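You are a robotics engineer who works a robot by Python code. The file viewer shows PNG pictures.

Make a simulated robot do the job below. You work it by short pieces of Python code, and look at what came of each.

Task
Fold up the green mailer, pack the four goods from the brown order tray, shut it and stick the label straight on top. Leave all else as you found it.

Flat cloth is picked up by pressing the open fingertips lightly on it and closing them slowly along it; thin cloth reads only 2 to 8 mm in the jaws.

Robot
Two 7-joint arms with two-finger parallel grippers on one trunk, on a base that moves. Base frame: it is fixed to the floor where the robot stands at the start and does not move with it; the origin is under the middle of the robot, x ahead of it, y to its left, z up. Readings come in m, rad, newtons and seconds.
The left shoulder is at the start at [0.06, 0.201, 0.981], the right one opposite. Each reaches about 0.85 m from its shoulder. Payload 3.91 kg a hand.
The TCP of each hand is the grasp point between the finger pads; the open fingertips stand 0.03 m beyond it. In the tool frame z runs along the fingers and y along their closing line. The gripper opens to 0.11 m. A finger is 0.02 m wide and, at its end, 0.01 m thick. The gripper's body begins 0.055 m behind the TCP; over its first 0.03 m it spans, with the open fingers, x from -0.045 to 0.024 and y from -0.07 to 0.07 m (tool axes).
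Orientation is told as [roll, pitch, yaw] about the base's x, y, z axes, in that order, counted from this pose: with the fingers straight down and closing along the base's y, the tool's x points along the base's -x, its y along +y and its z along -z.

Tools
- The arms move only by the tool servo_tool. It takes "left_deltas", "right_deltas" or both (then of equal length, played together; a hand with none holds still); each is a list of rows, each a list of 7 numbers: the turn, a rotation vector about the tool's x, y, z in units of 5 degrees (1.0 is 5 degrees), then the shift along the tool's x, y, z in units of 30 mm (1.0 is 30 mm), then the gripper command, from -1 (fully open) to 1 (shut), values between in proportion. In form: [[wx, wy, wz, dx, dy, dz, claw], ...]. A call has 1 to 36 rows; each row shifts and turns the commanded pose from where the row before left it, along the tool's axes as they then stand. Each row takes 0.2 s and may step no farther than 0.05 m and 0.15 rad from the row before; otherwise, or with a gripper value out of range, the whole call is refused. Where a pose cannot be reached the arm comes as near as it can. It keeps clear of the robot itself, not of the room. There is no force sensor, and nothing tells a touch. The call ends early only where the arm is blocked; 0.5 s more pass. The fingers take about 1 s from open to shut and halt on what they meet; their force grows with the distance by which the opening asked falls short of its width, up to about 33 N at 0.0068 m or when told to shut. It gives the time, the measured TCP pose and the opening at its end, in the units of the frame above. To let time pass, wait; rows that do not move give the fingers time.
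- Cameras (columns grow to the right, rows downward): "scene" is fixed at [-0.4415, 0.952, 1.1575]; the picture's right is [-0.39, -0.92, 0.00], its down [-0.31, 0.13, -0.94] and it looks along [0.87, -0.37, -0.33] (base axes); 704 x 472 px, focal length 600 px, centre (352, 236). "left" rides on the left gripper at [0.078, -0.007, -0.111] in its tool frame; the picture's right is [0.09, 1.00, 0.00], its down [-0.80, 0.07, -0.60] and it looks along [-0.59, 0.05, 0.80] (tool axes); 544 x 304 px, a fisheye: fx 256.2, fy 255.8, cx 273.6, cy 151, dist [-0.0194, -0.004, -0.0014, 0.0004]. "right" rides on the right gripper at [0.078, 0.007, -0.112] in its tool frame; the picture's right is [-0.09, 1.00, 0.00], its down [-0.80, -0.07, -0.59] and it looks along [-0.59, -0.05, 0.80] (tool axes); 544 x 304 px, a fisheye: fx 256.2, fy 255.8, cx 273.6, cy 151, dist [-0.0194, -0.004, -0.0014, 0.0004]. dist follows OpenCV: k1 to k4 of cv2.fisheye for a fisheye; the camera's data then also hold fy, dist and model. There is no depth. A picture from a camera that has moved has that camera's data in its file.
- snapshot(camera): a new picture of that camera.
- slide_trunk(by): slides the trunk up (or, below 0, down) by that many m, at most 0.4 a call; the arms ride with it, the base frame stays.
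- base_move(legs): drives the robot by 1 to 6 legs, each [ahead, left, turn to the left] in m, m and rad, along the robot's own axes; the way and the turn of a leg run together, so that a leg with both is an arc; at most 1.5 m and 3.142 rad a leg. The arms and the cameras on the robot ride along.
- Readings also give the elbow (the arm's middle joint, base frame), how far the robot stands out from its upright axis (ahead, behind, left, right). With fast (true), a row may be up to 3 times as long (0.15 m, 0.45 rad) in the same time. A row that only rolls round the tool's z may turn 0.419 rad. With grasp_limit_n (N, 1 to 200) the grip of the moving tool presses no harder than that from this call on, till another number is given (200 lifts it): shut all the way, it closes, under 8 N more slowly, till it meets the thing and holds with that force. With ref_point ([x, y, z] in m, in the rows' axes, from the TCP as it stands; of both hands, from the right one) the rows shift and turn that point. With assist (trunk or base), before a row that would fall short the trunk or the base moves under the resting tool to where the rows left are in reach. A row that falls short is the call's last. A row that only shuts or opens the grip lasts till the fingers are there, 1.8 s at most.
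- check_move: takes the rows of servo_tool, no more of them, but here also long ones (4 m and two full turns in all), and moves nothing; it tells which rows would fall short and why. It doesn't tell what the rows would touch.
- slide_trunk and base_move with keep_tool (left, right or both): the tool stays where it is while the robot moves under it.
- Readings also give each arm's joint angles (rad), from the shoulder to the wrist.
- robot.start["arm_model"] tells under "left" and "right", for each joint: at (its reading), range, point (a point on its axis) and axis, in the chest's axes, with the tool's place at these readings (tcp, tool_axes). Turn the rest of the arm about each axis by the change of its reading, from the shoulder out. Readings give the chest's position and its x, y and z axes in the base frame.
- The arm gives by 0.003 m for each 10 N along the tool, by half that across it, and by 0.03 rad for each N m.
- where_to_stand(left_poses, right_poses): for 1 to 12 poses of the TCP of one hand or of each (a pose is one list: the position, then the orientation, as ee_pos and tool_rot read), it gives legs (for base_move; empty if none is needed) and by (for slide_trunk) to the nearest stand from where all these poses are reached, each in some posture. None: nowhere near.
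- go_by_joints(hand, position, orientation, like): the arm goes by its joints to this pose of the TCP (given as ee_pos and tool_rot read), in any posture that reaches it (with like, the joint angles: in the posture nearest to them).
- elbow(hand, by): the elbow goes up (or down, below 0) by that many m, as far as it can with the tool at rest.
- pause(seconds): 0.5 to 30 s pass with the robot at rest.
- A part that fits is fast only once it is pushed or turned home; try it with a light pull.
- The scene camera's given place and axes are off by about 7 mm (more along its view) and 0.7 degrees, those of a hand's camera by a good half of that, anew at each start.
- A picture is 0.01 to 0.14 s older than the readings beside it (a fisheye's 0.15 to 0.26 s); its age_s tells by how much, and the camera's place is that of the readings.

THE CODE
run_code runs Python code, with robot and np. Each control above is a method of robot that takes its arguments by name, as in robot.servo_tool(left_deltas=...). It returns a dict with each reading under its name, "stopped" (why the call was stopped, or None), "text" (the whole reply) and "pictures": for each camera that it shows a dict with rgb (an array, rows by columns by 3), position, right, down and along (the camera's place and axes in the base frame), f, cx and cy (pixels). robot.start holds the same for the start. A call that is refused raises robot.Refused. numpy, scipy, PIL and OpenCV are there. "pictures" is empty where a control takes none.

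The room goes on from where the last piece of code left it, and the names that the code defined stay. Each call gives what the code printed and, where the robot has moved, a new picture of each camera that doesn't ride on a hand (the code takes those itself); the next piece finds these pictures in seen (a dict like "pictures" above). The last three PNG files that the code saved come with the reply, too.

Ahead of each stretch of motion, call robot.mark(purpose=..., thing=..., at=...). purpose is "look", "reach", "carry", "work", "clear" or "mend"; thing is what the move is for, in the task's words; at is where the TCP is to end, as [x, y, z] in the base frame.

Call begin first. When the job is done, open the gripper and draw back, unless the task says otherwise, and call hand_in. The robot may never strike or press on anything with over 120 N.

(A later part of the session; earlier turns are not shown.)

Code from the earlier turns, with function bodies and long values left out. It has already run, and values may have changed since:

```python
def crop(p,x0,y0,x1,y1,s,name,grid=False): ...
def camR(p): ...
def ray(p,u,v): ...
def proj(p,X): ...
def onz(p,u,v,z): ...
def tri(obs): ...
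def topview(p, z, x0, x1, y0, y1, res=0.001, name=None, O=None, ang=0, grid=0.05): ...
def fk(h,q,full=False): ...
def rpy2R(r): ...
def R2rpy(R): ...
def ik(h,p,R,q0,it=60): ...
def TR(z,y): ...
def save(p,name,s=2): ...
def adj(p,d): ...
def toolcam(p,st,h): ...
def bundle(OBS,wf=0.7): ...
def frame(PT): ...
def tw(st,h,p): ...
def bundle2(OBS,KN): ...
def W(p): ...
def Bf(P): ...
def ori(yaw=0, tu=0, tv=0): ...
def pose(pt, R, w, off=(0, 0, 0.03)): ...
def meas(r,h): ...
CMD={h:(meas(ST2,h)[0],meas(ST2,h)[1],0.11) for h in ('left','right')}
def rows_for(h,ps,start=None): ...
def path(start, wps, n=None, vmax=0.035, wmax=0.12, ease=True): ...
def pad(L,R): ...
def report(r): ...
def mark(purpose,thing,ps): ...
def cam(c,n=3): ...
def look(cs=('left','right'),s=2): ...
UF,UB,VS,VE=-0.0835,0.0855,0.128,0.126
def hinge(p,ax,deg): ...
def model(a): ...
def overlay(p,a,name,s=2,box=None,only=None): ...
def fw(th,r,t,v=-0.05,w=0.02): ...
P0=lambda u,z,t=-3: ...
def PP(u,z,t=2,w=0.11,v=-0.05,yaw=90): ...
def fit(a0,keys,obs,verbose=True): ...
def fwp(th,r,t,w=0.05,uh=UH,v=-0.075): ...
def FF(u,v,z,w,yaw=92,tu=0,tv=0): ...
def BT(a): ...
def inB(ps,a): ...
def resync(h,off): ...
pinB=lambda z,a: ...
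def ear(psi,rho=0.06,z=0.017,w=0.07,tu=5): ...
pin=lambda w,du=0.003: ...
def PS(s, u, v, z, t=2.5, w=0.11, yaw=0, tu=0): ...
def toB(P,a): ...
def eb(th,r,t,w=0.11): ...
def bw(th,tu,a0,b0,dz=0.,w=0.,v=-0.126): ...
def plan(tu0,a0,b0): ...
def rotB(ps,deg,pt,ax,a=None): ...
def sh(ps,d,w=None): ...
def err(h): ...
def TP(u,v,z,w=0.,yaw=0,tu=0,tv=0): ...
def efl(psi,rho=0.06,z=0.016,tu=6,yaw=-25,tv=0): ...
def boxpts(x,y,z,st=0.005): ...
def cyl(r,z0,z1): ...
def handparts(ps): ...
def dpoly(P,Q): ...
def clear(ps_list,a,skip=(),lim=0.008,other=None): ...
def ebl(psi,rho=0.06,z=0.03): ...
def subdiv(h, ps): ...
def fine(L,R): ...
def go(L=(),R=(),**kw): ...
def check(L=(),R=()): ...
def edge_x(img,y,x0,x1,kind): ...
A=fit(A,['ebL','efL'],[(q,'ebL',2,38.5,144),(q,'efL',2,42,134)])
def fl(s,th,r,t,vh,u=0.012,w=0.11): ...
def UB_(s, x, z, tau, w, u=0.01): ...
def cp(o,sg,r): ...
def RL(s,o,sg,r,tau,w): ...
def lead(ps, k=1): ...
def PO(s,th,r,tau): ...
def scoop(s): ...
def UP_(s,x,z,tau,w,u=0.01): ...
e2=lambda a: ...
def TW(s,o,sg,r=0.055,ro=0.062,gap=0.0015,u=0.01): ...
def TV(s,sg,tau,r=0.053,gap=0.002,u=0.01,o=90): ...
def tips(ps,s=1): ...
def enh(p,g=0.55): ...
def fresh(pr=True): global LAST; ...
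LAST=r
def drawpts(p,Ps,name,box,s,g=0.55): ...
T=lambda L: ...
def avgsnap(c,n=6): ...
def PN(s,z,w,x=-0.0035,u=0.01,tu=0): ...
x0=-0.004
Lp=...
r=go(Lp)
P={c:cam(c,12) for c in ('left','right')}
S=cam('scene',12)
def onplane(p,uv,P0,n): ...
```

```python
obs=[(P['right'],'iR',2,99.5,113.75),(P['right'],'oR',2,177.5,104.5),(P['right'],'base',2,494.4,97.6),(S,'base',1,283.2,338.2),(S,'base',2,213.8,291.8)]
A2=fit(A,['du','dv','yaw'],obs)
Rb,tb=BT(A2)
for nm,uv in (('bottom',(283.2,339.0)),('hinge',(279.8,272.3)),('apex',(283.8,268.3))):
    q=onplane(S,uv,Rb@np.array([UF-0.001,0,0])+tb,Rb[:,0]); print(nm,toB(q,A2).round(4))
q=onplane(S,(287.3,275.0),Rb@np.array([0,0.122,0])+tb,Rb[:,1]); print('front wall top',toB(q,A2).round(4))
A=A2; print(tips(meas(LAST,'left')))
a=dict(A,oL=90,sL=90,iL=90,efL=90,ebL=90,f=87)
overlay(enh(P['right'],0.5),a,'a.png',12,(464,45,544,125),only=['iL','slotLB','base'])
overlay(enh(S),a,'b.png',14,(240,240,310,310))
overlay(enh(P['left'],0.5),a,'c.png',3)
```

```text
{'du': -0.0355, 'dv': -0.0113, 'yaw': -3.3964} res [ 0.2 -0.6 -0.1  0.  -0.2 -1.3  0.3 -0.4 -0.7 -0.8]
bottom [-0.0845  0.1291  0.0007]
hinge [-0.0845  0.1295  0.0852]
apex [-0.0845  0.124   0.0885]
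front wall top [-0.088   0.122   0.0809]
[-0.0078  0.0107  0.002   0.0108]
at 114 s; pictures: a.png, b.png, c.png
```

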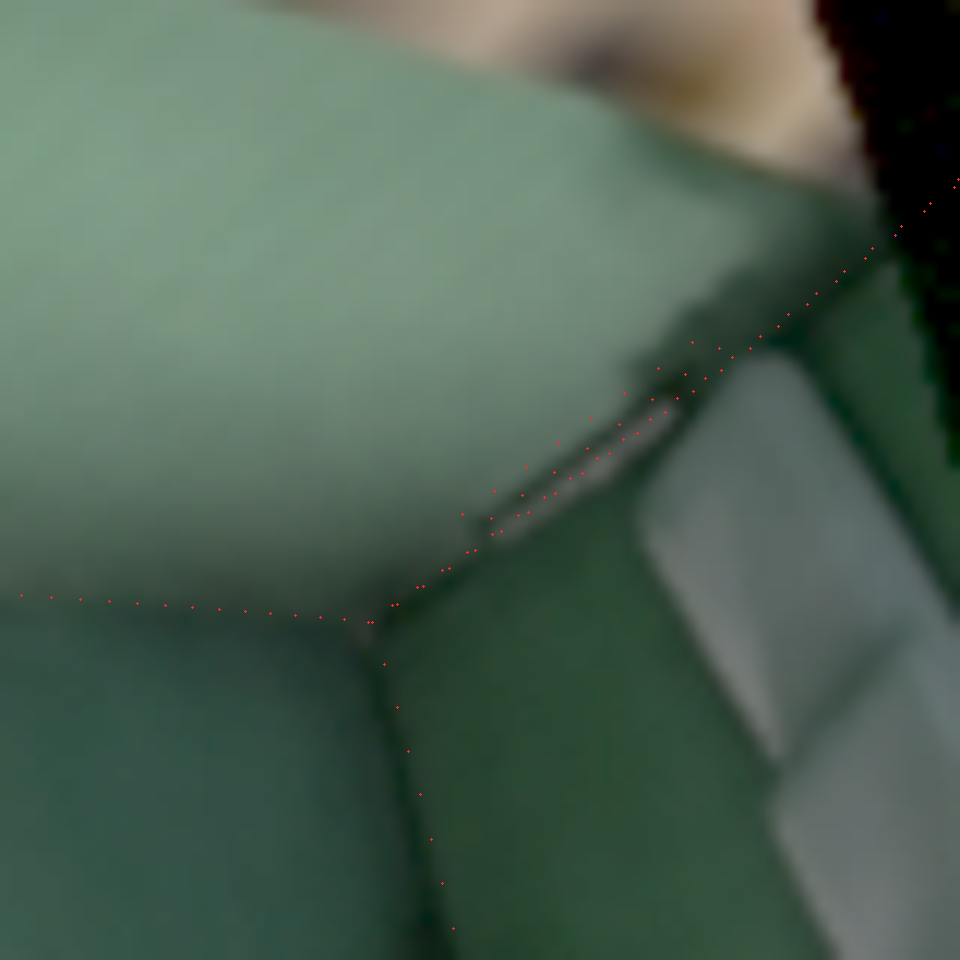

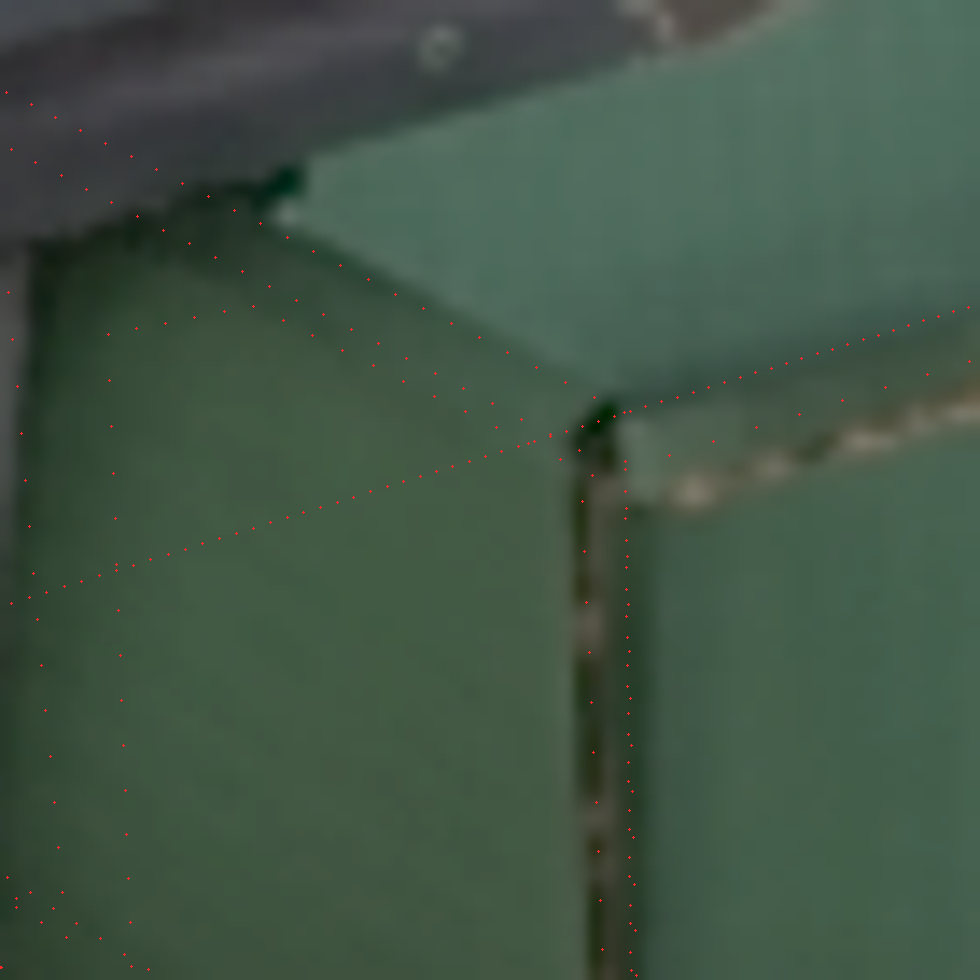

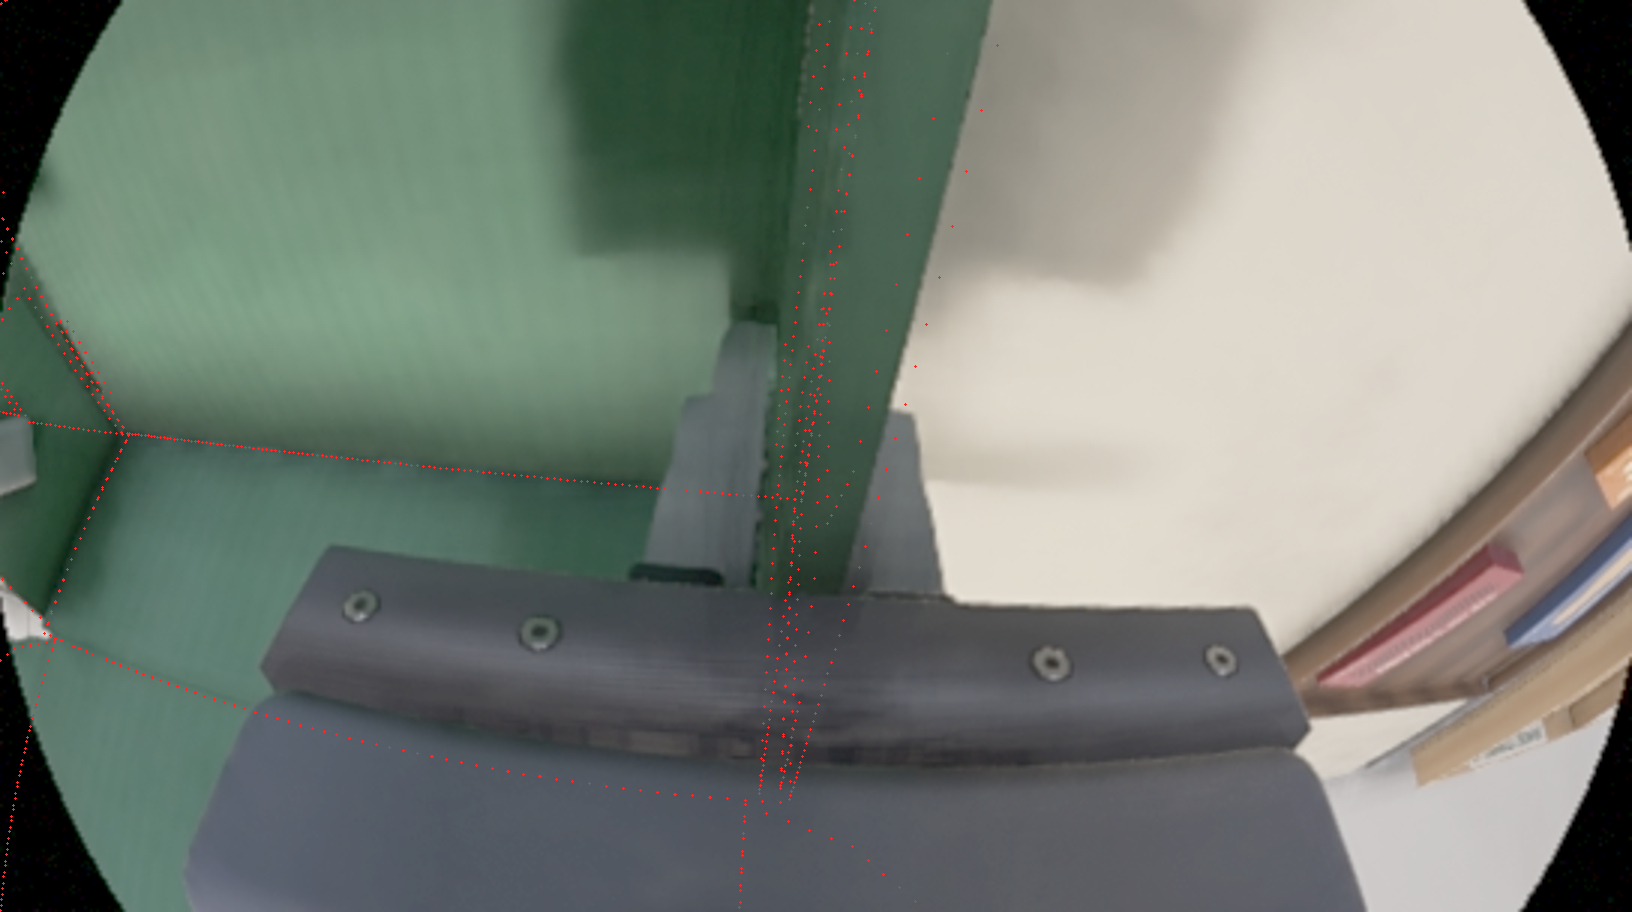

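```python
Lp=[PN(1,0.010,0.028,-0.004,0.028,15),PN(1,0.018,0.028,-0.005,0.028,15),PN(1,0.024,0.028,-0.006,0.028,15)]
mark('clear','green mailer left side wall',Lp[-1]); r=go(Lp)
P={c:cam(c,6) for c in ('left','right')}
save(enh(P['left'],0.7),'left.png',2)
crop(enh(P['right'],0.5),444,35,544,185,7,'a.png',False)
S=cam('scene',6); crop(enh(S),195,215,355,355,7,'b.png',False)
```

```text
left  tip [-0.0001  0.1089  0.0249] err_mm [0.1 0.1 0.9] rot_deg [-0.2 -0.2  0.1] w 0.0277 q [-0.71  0.56 -0.5   2.04 -0.29  0.45  0.44]
right tip [ 0.0015 -0.1409  0.0411] err_mm [-1.7 -0.3  2.5] rot_deg [ 0.1 -1.  -0.2] w 0.0018 q [-1.36  1.   -1.31  2.36 -1.03 -0.4   1.55]
t 115.1 stopped None chest z 0.9801
TEXT: ["left joints allow a turn about the tool's z of: [4.014, -2.094]"]
at 115 s; pictures: scene, left.png, a.png, b.png
```

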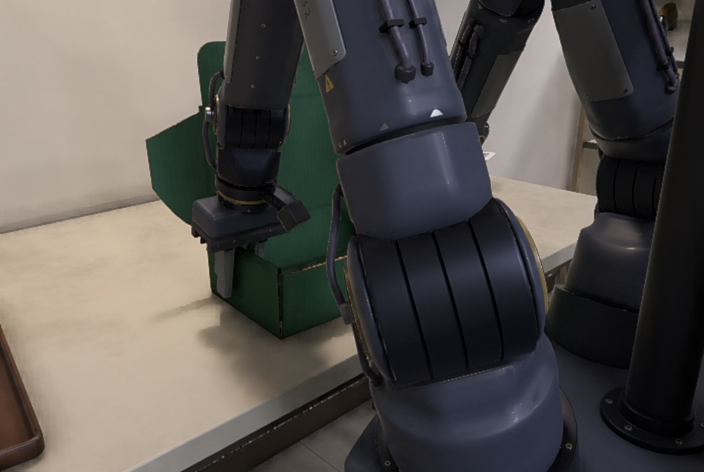

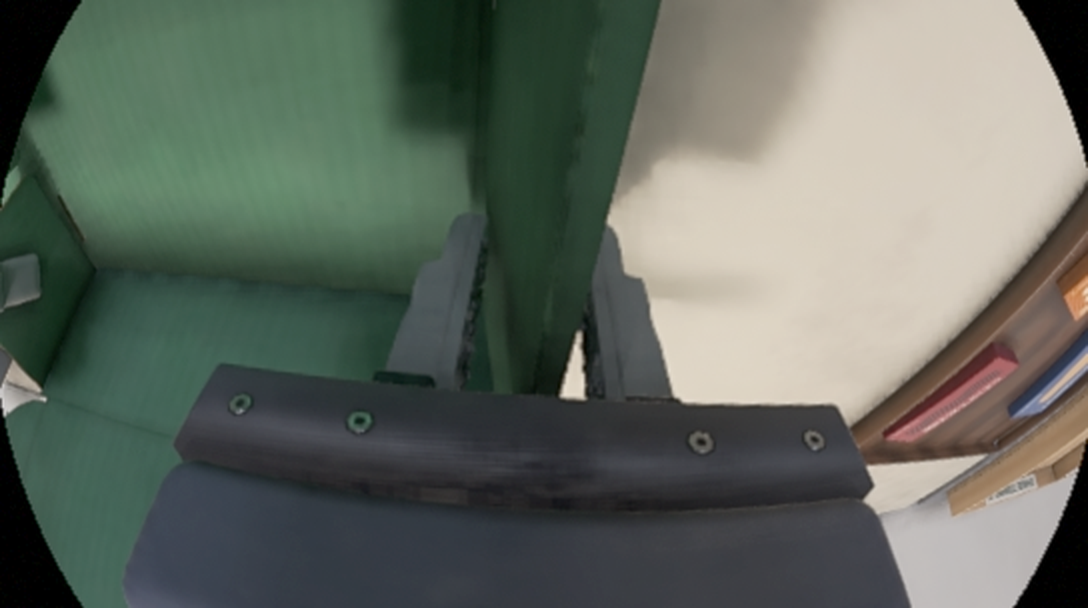

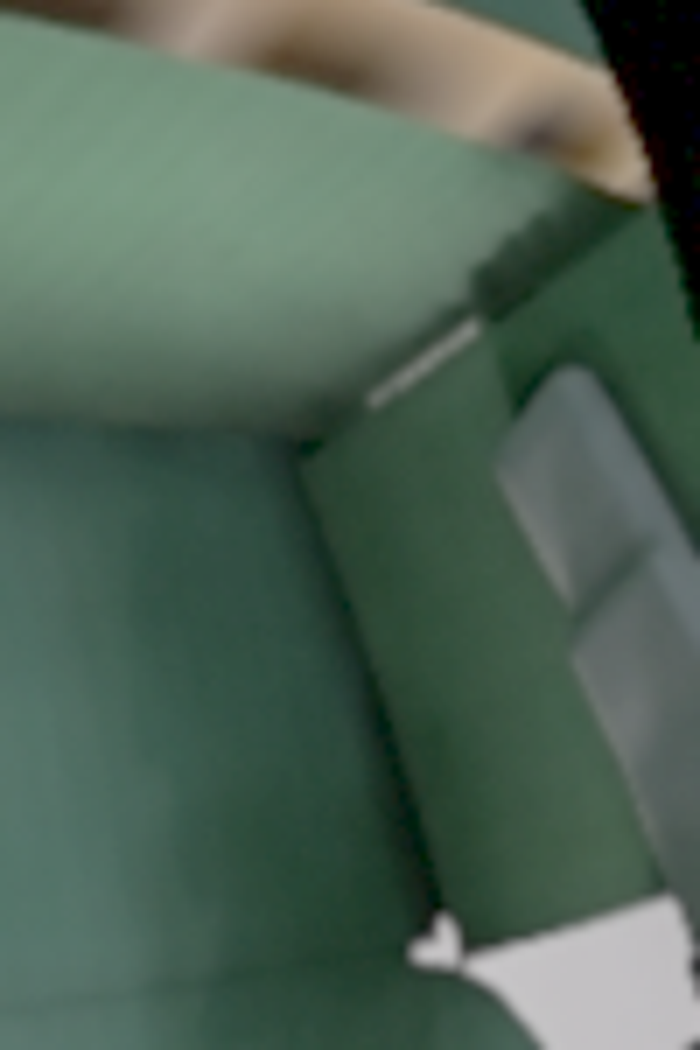

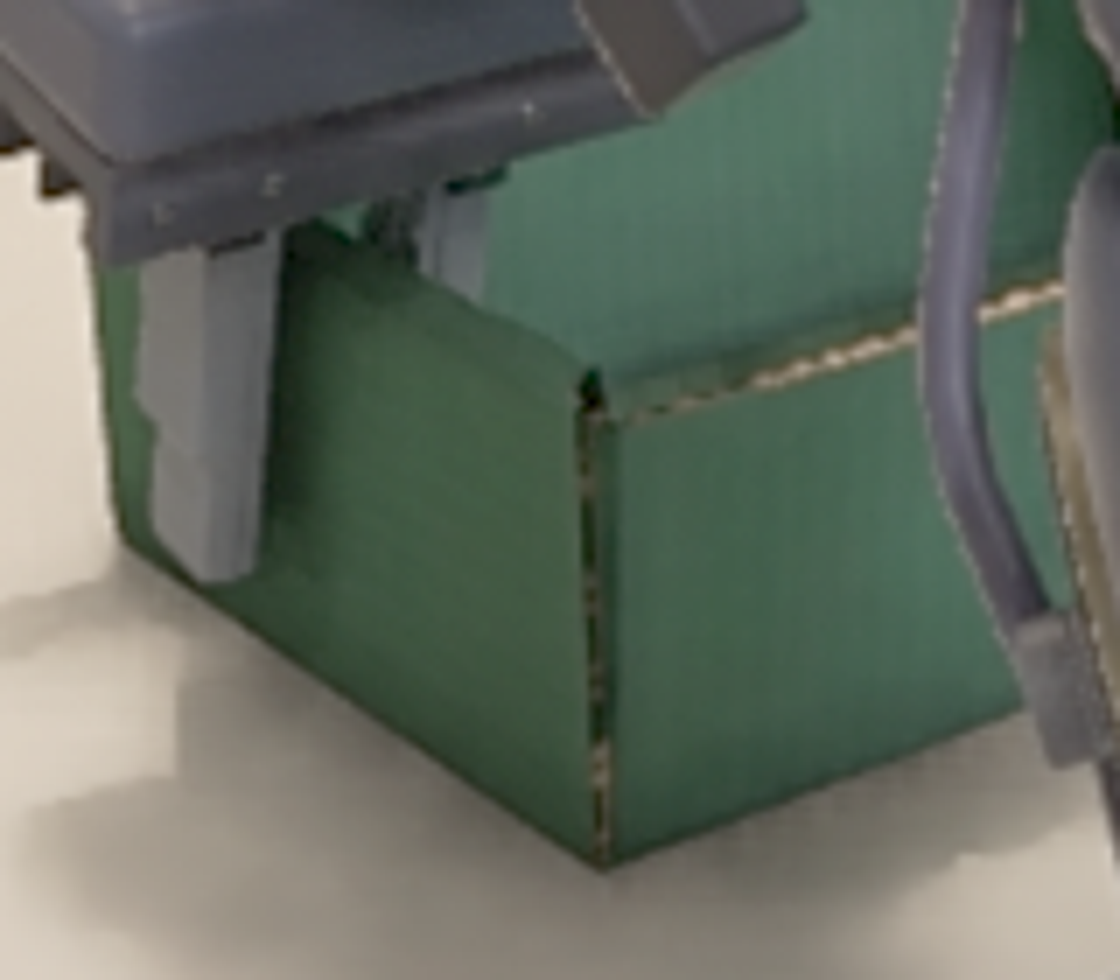

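```python
crop(enh(S),205,280,305,350,10,'a.png',10)
crop(enh(P['right'],0.7),60,80,220,130,7,'b.png',10)
crop(enh(P['left'],0.6),0,70,110,220,7,'c.png',10)
```

```text
at 115 s; pictures: a.png, b.png, c.png
```

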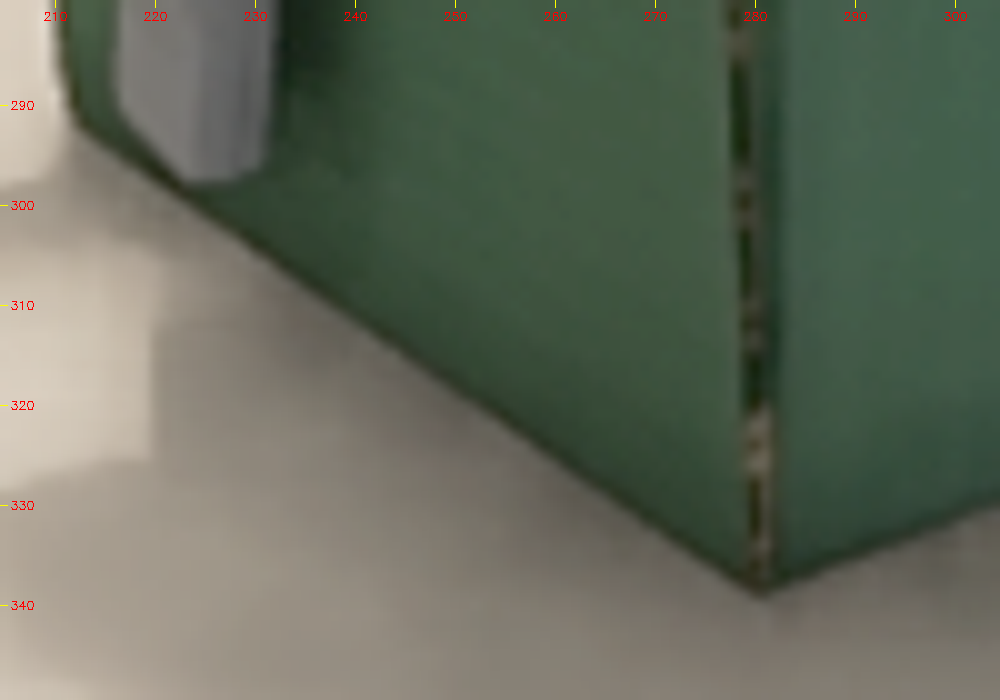

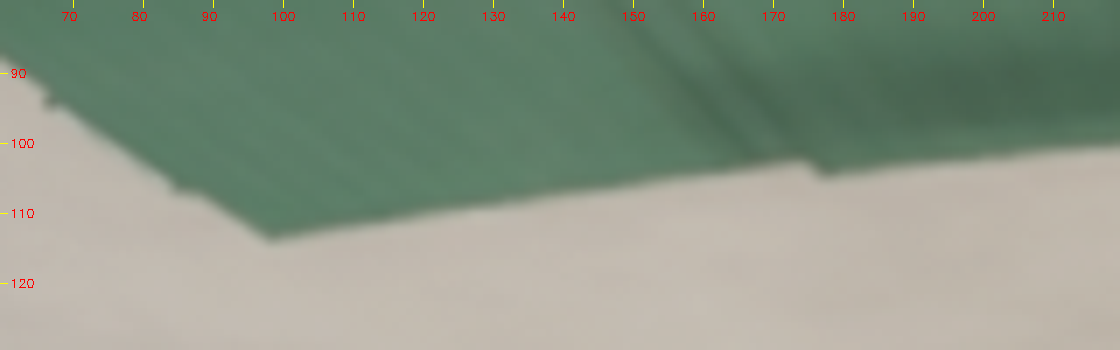

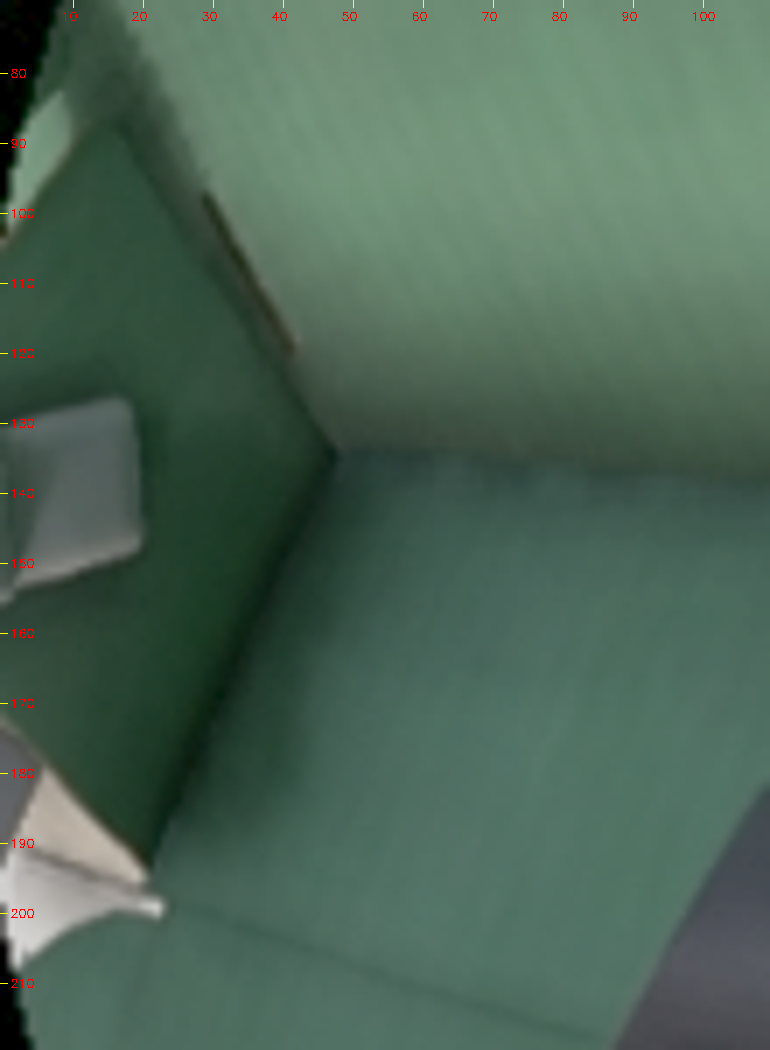

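```python
obs=[(P['right'],'iR',2,98.3,113.8),(P['right'],'oR',2,177.0,104.7),(S,'base',1,280.3,337.9),(S,'base',2,212.2,290.9)]
A=fit(A,['du','dv','yaw'],obs)
print(tips(meas(LAST,'left')))
def PI(s,x,z,w,u=0.028,tu=15,tv=3): return inB(pose((u,s*(VS+x),z),ori(0,tu,s*tv),w,off=(0,-s*w/2,0.03)),A)
Lp=[PI(1,-0.014,0.020,0.013,tv=1),PI(1,-0.009,0.015,0.013,tv=2),PI(1,-0.0065,0.008,0.0065),PI(1,-0.0045,0.004,0.0065),PI(1,-0.004,0.001,0.0065),PI(1,-0.004,-0.003,0.0065),PI(1,-0.004,-0.003,0.0065)]
for p in Lp: print(tips(p),p[2])
mark('work','green mailer left side wall',Lp[-1]); r=go(Lp)
print(tips(meas(LAST,'left')))
P={c:cam(c,6) for c in ('left','right')}
save(enh(P['left'],0.7),'left.png',2)
crop(enh(P['right'],0.5),444,35,544,185,7,'a.png',False)
S=cam('scene',6); crop(enh(S),195,215,355,355,7,'b.png',False)
```

```text
{'du': -0.0337, 'dv': -0.0106, 'yaw': -3.9823} res [ 0.2 -1.   0.3 -0.1  0.5 -0.7 -0.2 -0.6]
[-0.0203  0.025   0.0074  0.0249]
[-0.014   0.02   -0.001   0.0202] 0.013
[-0.009   0.015   0.004   0.0155] 0.013
[-0.0065  0.008  -0.      0.0083] 0.0065
[-0.0045  0.004   0.002   0.0043] 0.0065
[-0.004   0.001   0.0025  0.0013] 0.0065
[-0.004  -0.003   0.0025 -0.0027] 0.0065
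[-0.004  -0.003   0.0025 -0.0027] 0.0065
left  tip [0.0036 0.1115 0.0117] err_mm [ 0.3 -1.9 14.5] rot_deg [-2.  -0.2 -0.1] w 0.0095 q [-0.7   0.6  -0.5   2.04 -0.31  0.41  0.44]
right tip [ 0.0017 -0.1415  0.0424] err_mm [-1.5 -0.9  3.8] rot_deg [ 0.1 -1.  -0.1] w 0.0018 q [-1.36  1.   -1.31  2.36 -1.02 -0.4   1.54]
t 116.6 stopped None chest z 0.9812
TEXT: ["left joints allow a turn about the tool's z of: [4.189, -1.745]"]
[-0.0084  0.0116  0.0011  0.0118]
at 117 s; pictures: scene, left.png, a.png, b.png
```

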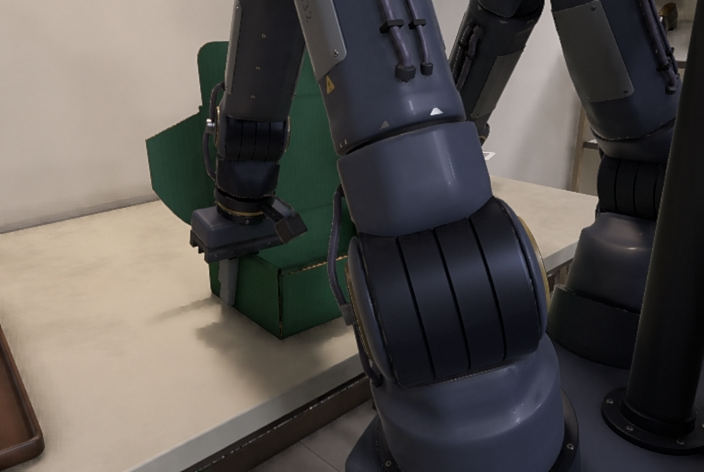

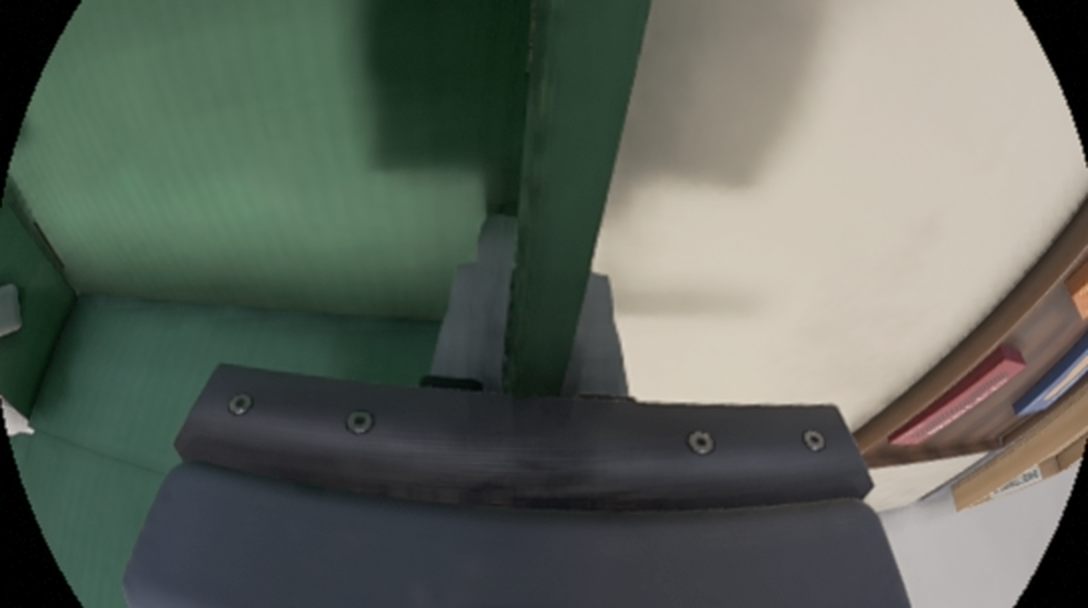

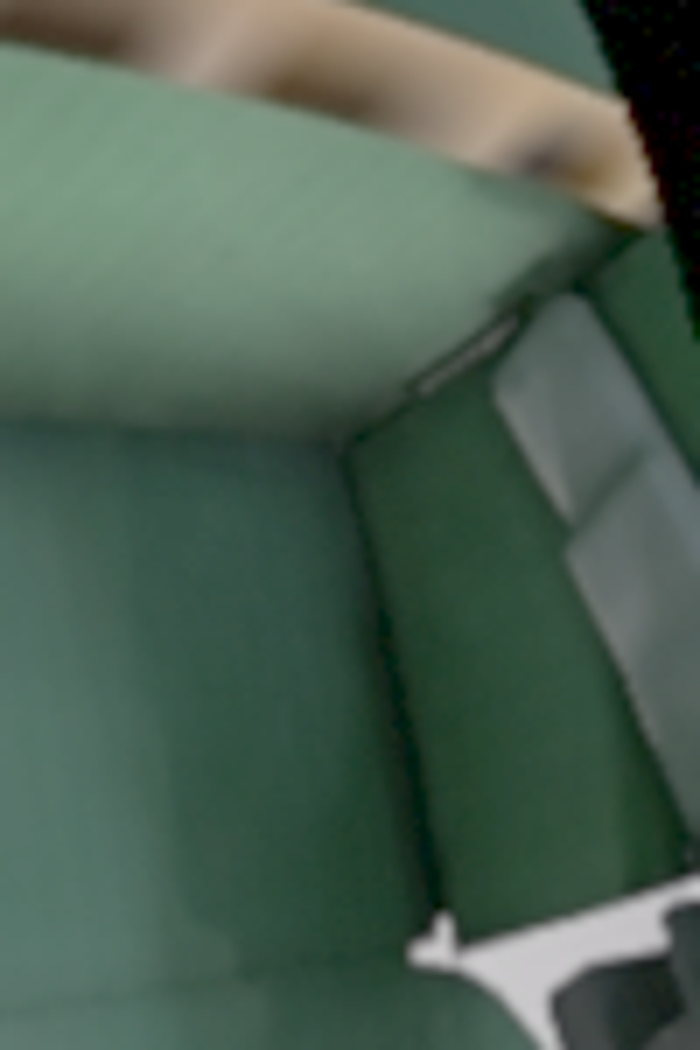

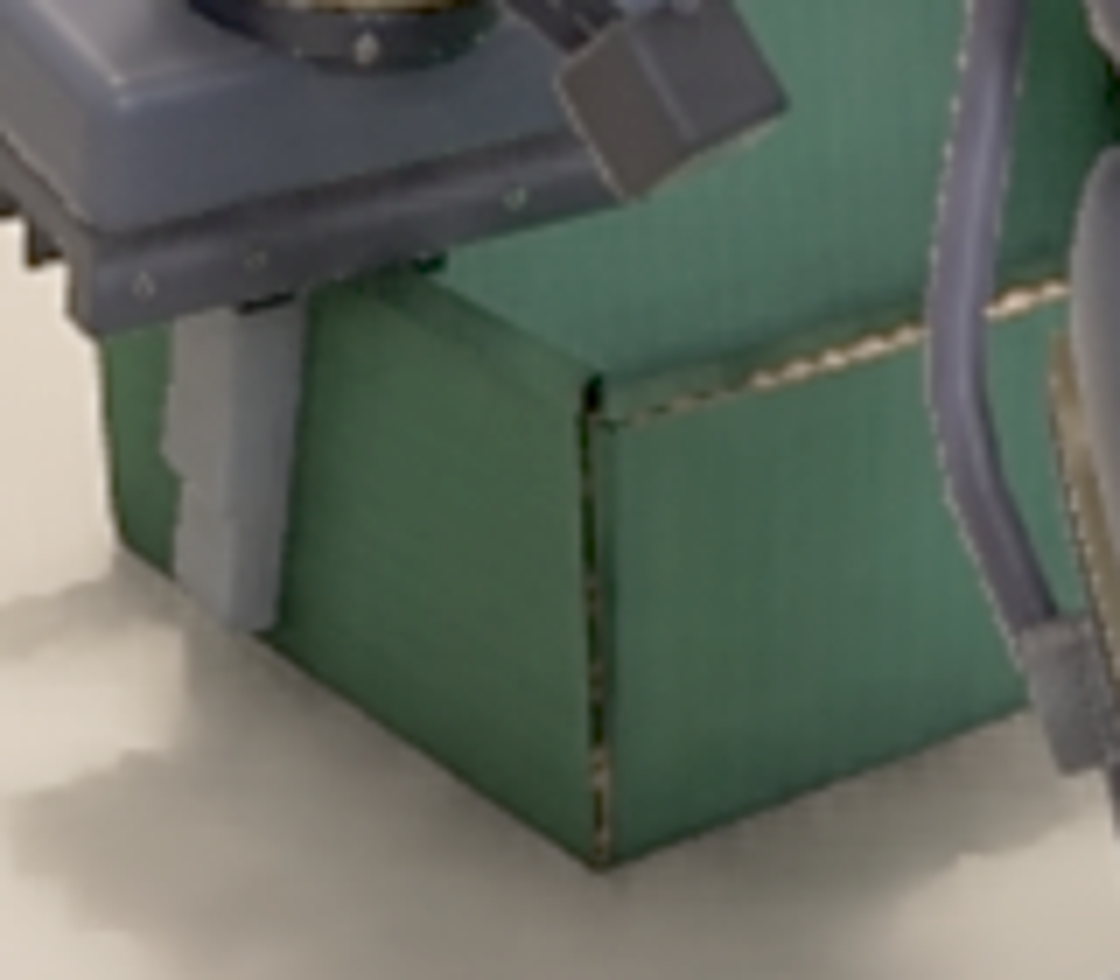

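```python
Pr=cam('right',24)
crop(enh(Pr,0.45),488,66,528,106,24,'a.png',5)
Pl=cam('left',24); crop(enh(Pl,0.4),245,0,295,60,16,'b.png',5)
print(r['text'])
```

```text
time: 116.6
left_ee_pos: [0.2541, 0.8049, 0.8406]
left_tool_rot: [0.019, -0.268, 0.284]
left_width: 0.0095
left_joint angles: [-0.696, 0.604, -0.504, 2.037, -0.312, 0.408, 0.438]
left_elbow: [0.0122, 0.7787, 1.2841]
right_ee_pos: [0.3309, 0.564, 0.8656]
right_tool_rot: [0.001, -0.688, 0.331]
right_width: 0.0018
right_joint angles: [-1.356, 1.005, -1.309, 2.356, -1.023, -0.401, 1.545]
right_elbow: [0.0018, 0.5798, 1.2478]
left joints allow a turn about the tool's z of: [4.189, -1.745]
trunk travel left (down, up): [-0.425, 0.165]
robot x, y, heading: [-0.1144, 0.5361, 0.376]
stands out: [0.47, 0.287, 0.299, 0.29]
chest position: [-0.1139, 0.5369, 0.9812]
chest axes: [[0.9316, 0.3635, 0.0003], [-0.3635, 0.9316, -0.0002], [-0.0004, 0.0, 1.0]]
at 117 s; pictures: a.png, b.png
```

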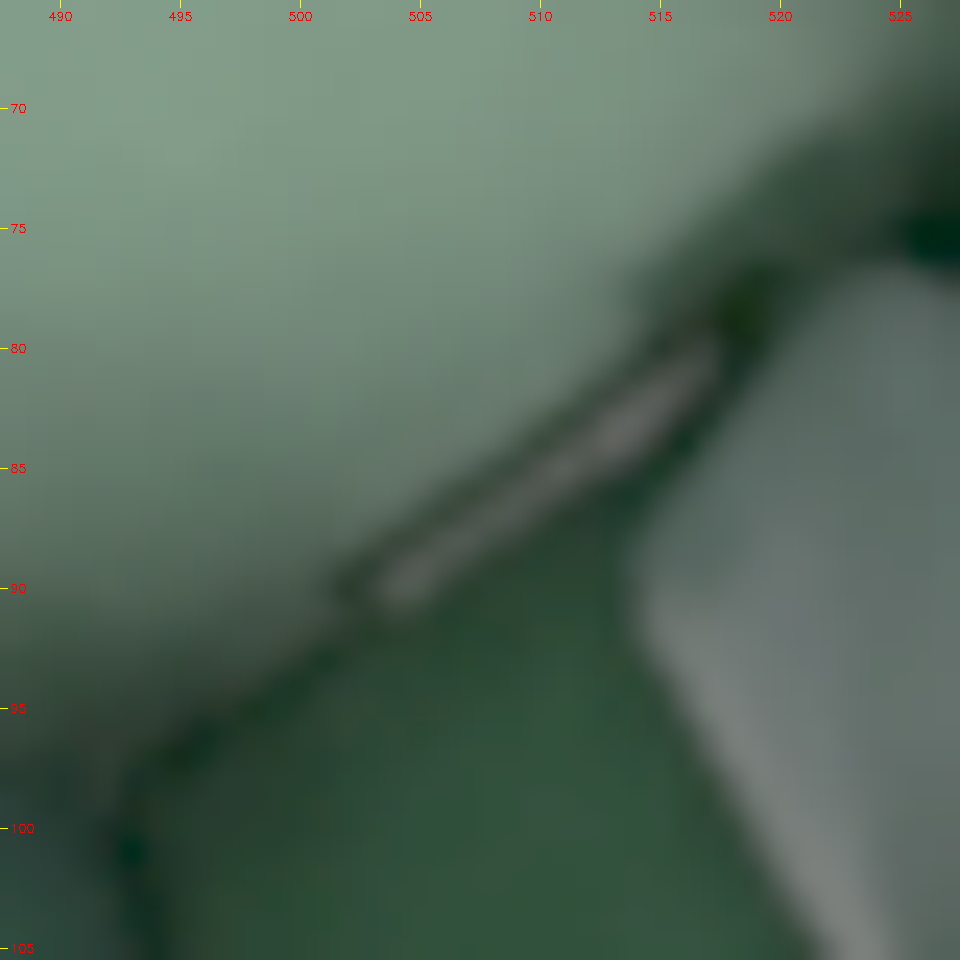

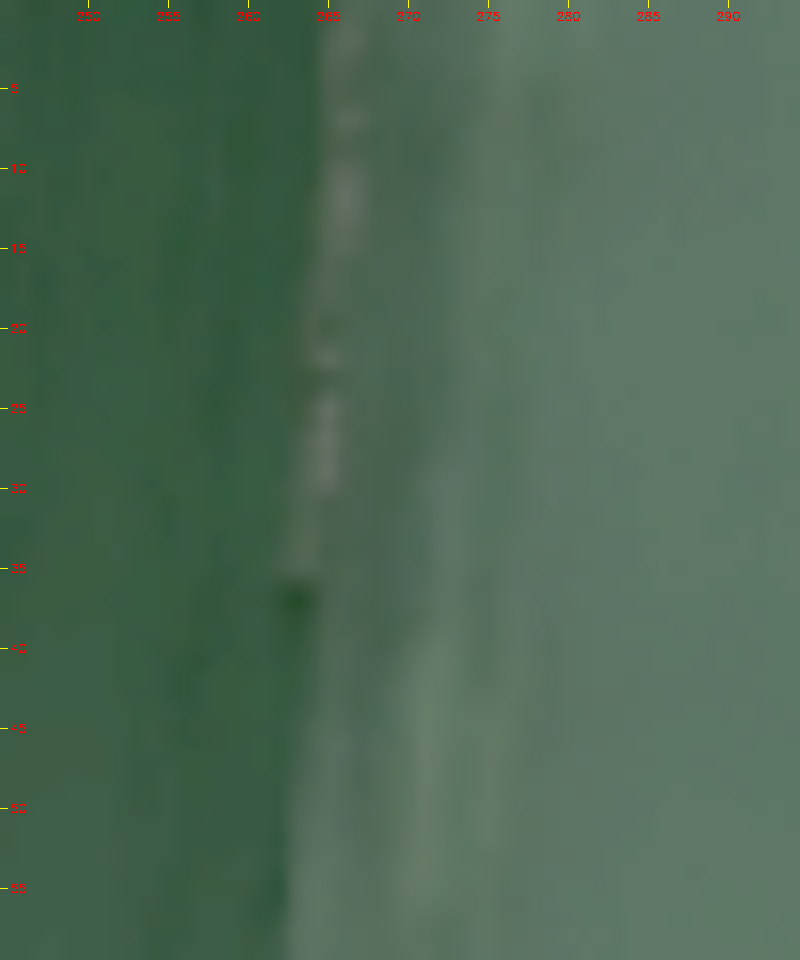

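```python
Lp=[PI(1,-0.0048,-0.006,0.0065,tv=2.5),PI(1,-0.0055,-0.010,0.0065,tv=2),PI(1,-0.0055,-0.010,0.0065,tv=2)]
mark('work','green mailer left side wall',Lp[-1]); r=go(Lp)
print(tips(meas(LAST,'left')))
Pr2=cam('right',24)
crop(enh(Pr2,0.45),488,66,528,106,24,'a.png',5)
Pl2=cam('left',24); save(enh(Pl2,0.7),'left.png',2)
S=cam('scene',12); crop(enh(S),255,245,315,300,16,'b.png',False)
```

```text
left  tip [0.0024 0.1134 0.0091] err_mm [-0.4  1.2 19. ] rot_deg [-1.4  0.4  0. ] w 0.0094 q [-0.68  0.61 -0.49  2.03 -0.3   0.42  0.43]
right tip [ 0.0015 -0.1416  0.0424] err_mm [-1.7 -0.9  3.7] rot_deg [ 0.  -1.1 -0.1] w 0.0018 q [-1.36  1.01 -1.31  2.36 -1.02 -0.4   1.54]
t 117.8 stopped None chest z 0.981
TEXT: ["left joints allow a turn about the tool's z of: [4.189, -1.745]"]
[-0.0065  0.009   0.0029  0.0091]
at 120 s; pictures: scene, a.png, left.png, b.png
```

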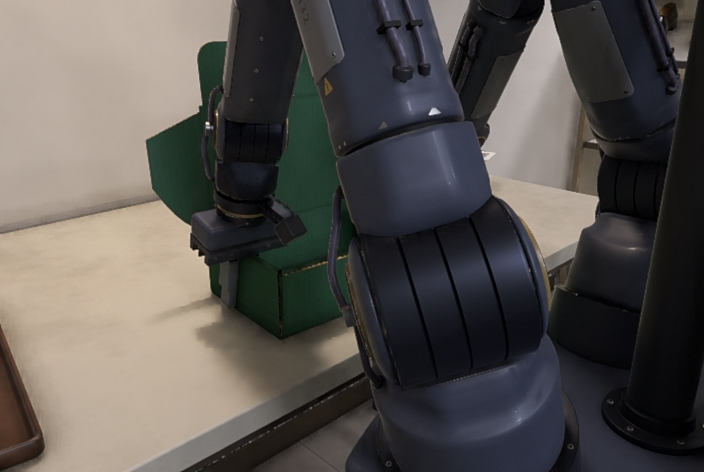

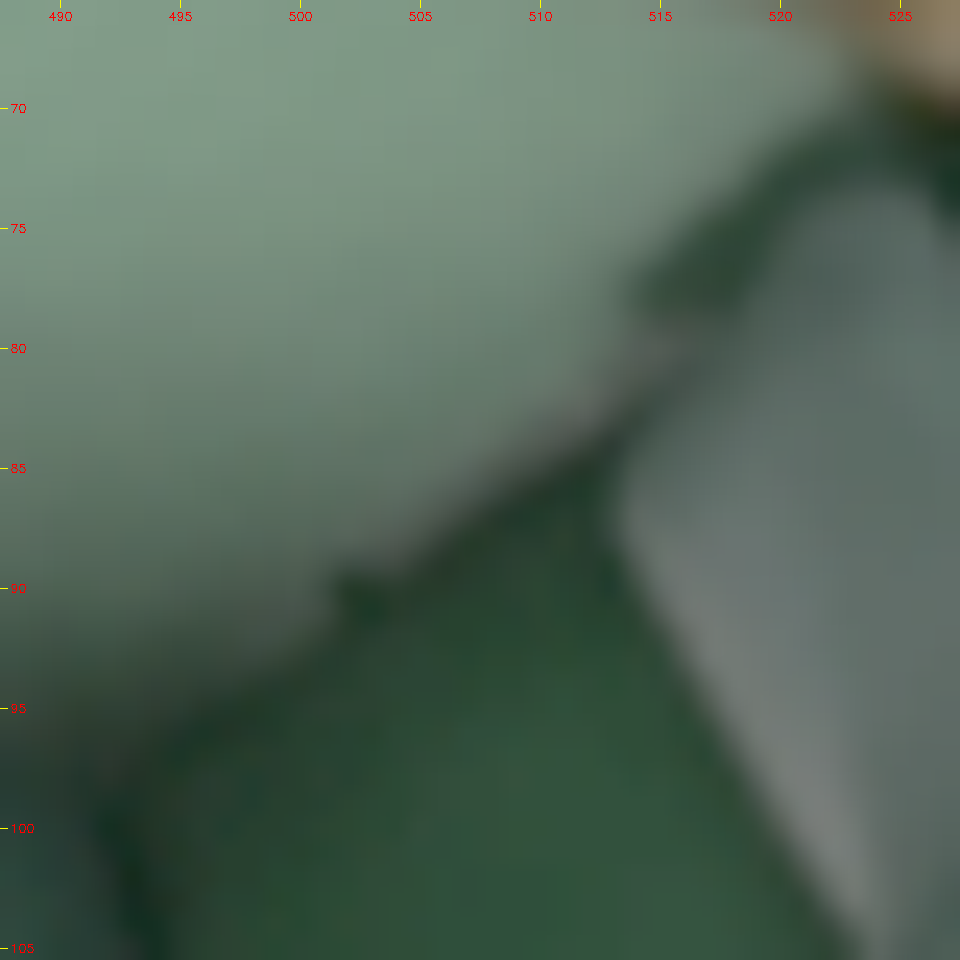

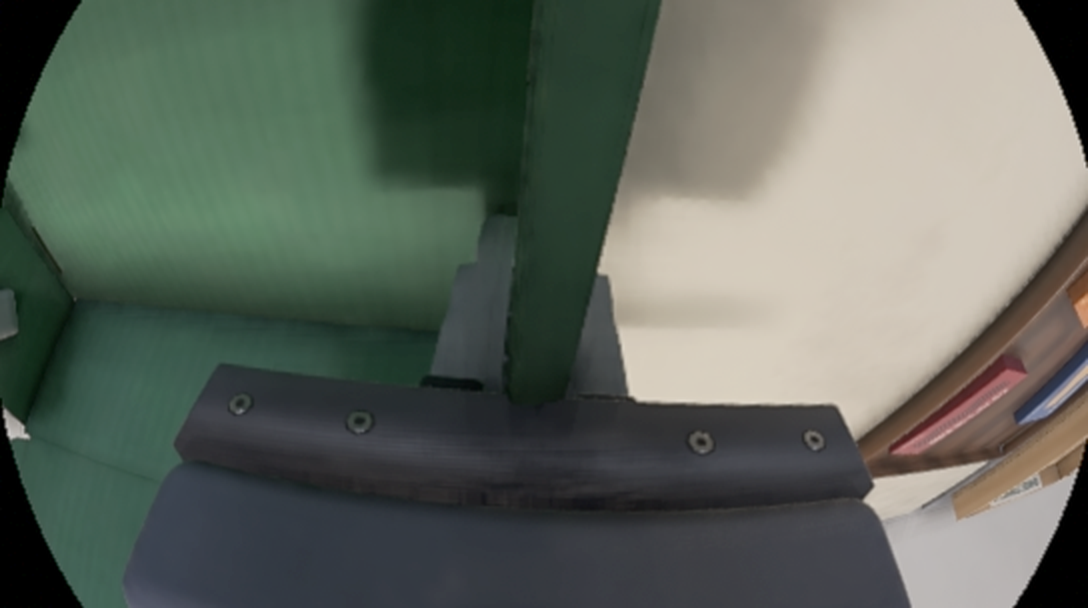

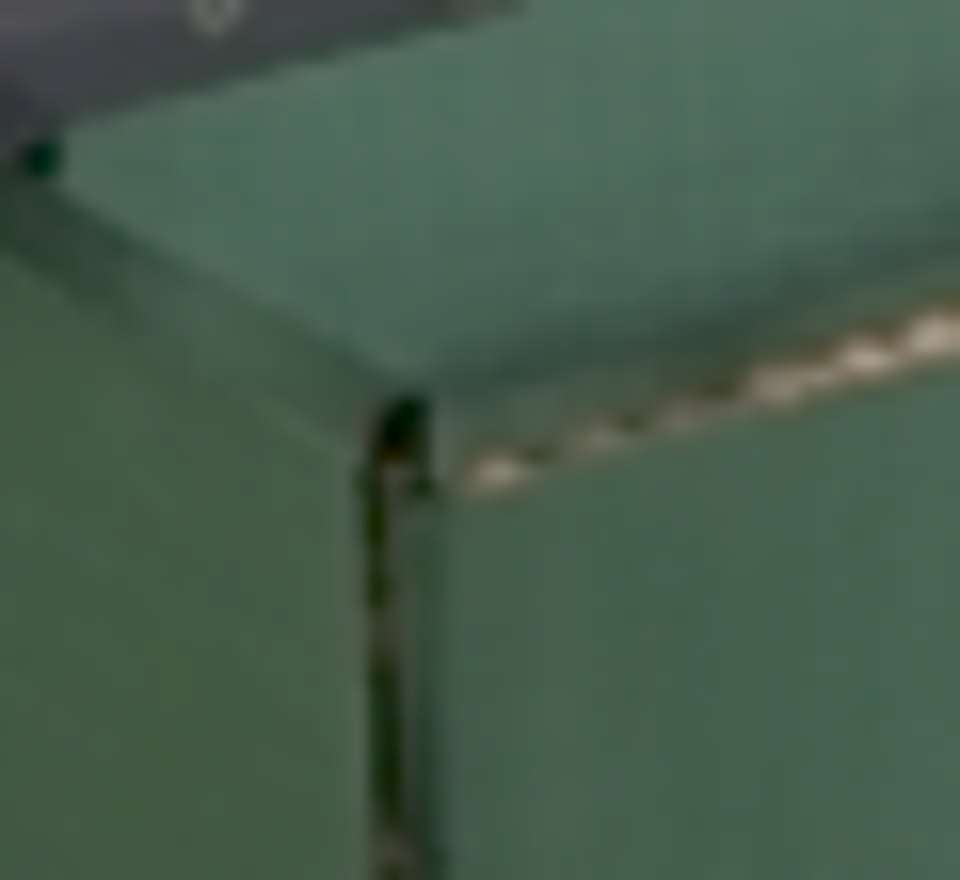

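```python
Lp=[PN(1,0.004,0.028,-0.003,0.028,15),PN(1,0.014,0.028,-0.004,0.028,15),PN(1,0.024,0.028,-0.005,0.028,15)]
mark('clear','green mailer left side wall',Lp[-1]); r=go(Lp)
P={c:cam(c,8) for c in ('left','right')}
save(enh(P['left'],0.7),'left.png',2)
crop(enh(P['right'],0.5),444,35,544,185,7,'a.png',False)
S=cam('scene',6); crop(enh(S),195,215,355,355,7,'b.png',False)
```

```text
left  tip [0.0017 0.1107 0.0251] err_mm [-1.2  0.6  1.1] rot_deg [-0.1 -0.1 -0. ] w 0.0284 q [-0.7   0.55 -0.49  2.03 -0.3   0.46  0.43]
right tip [ 0.0031 -0.1391  0.0419] err_mm [-0.   1.3  3.3] rot_deg [ 0.2 -1.   0.3] w 0.0018 q [-1.36  1.   -1.31  2.36 -1.03 -0.4   1.54]
t 120.8 stopped None chest z 0.9798
TEXT: ["left joints allow a turn about the tool's z of: [4.014, -2.094]"]
at 121 s; pictures: scene, left.png, a.png, b.png
```

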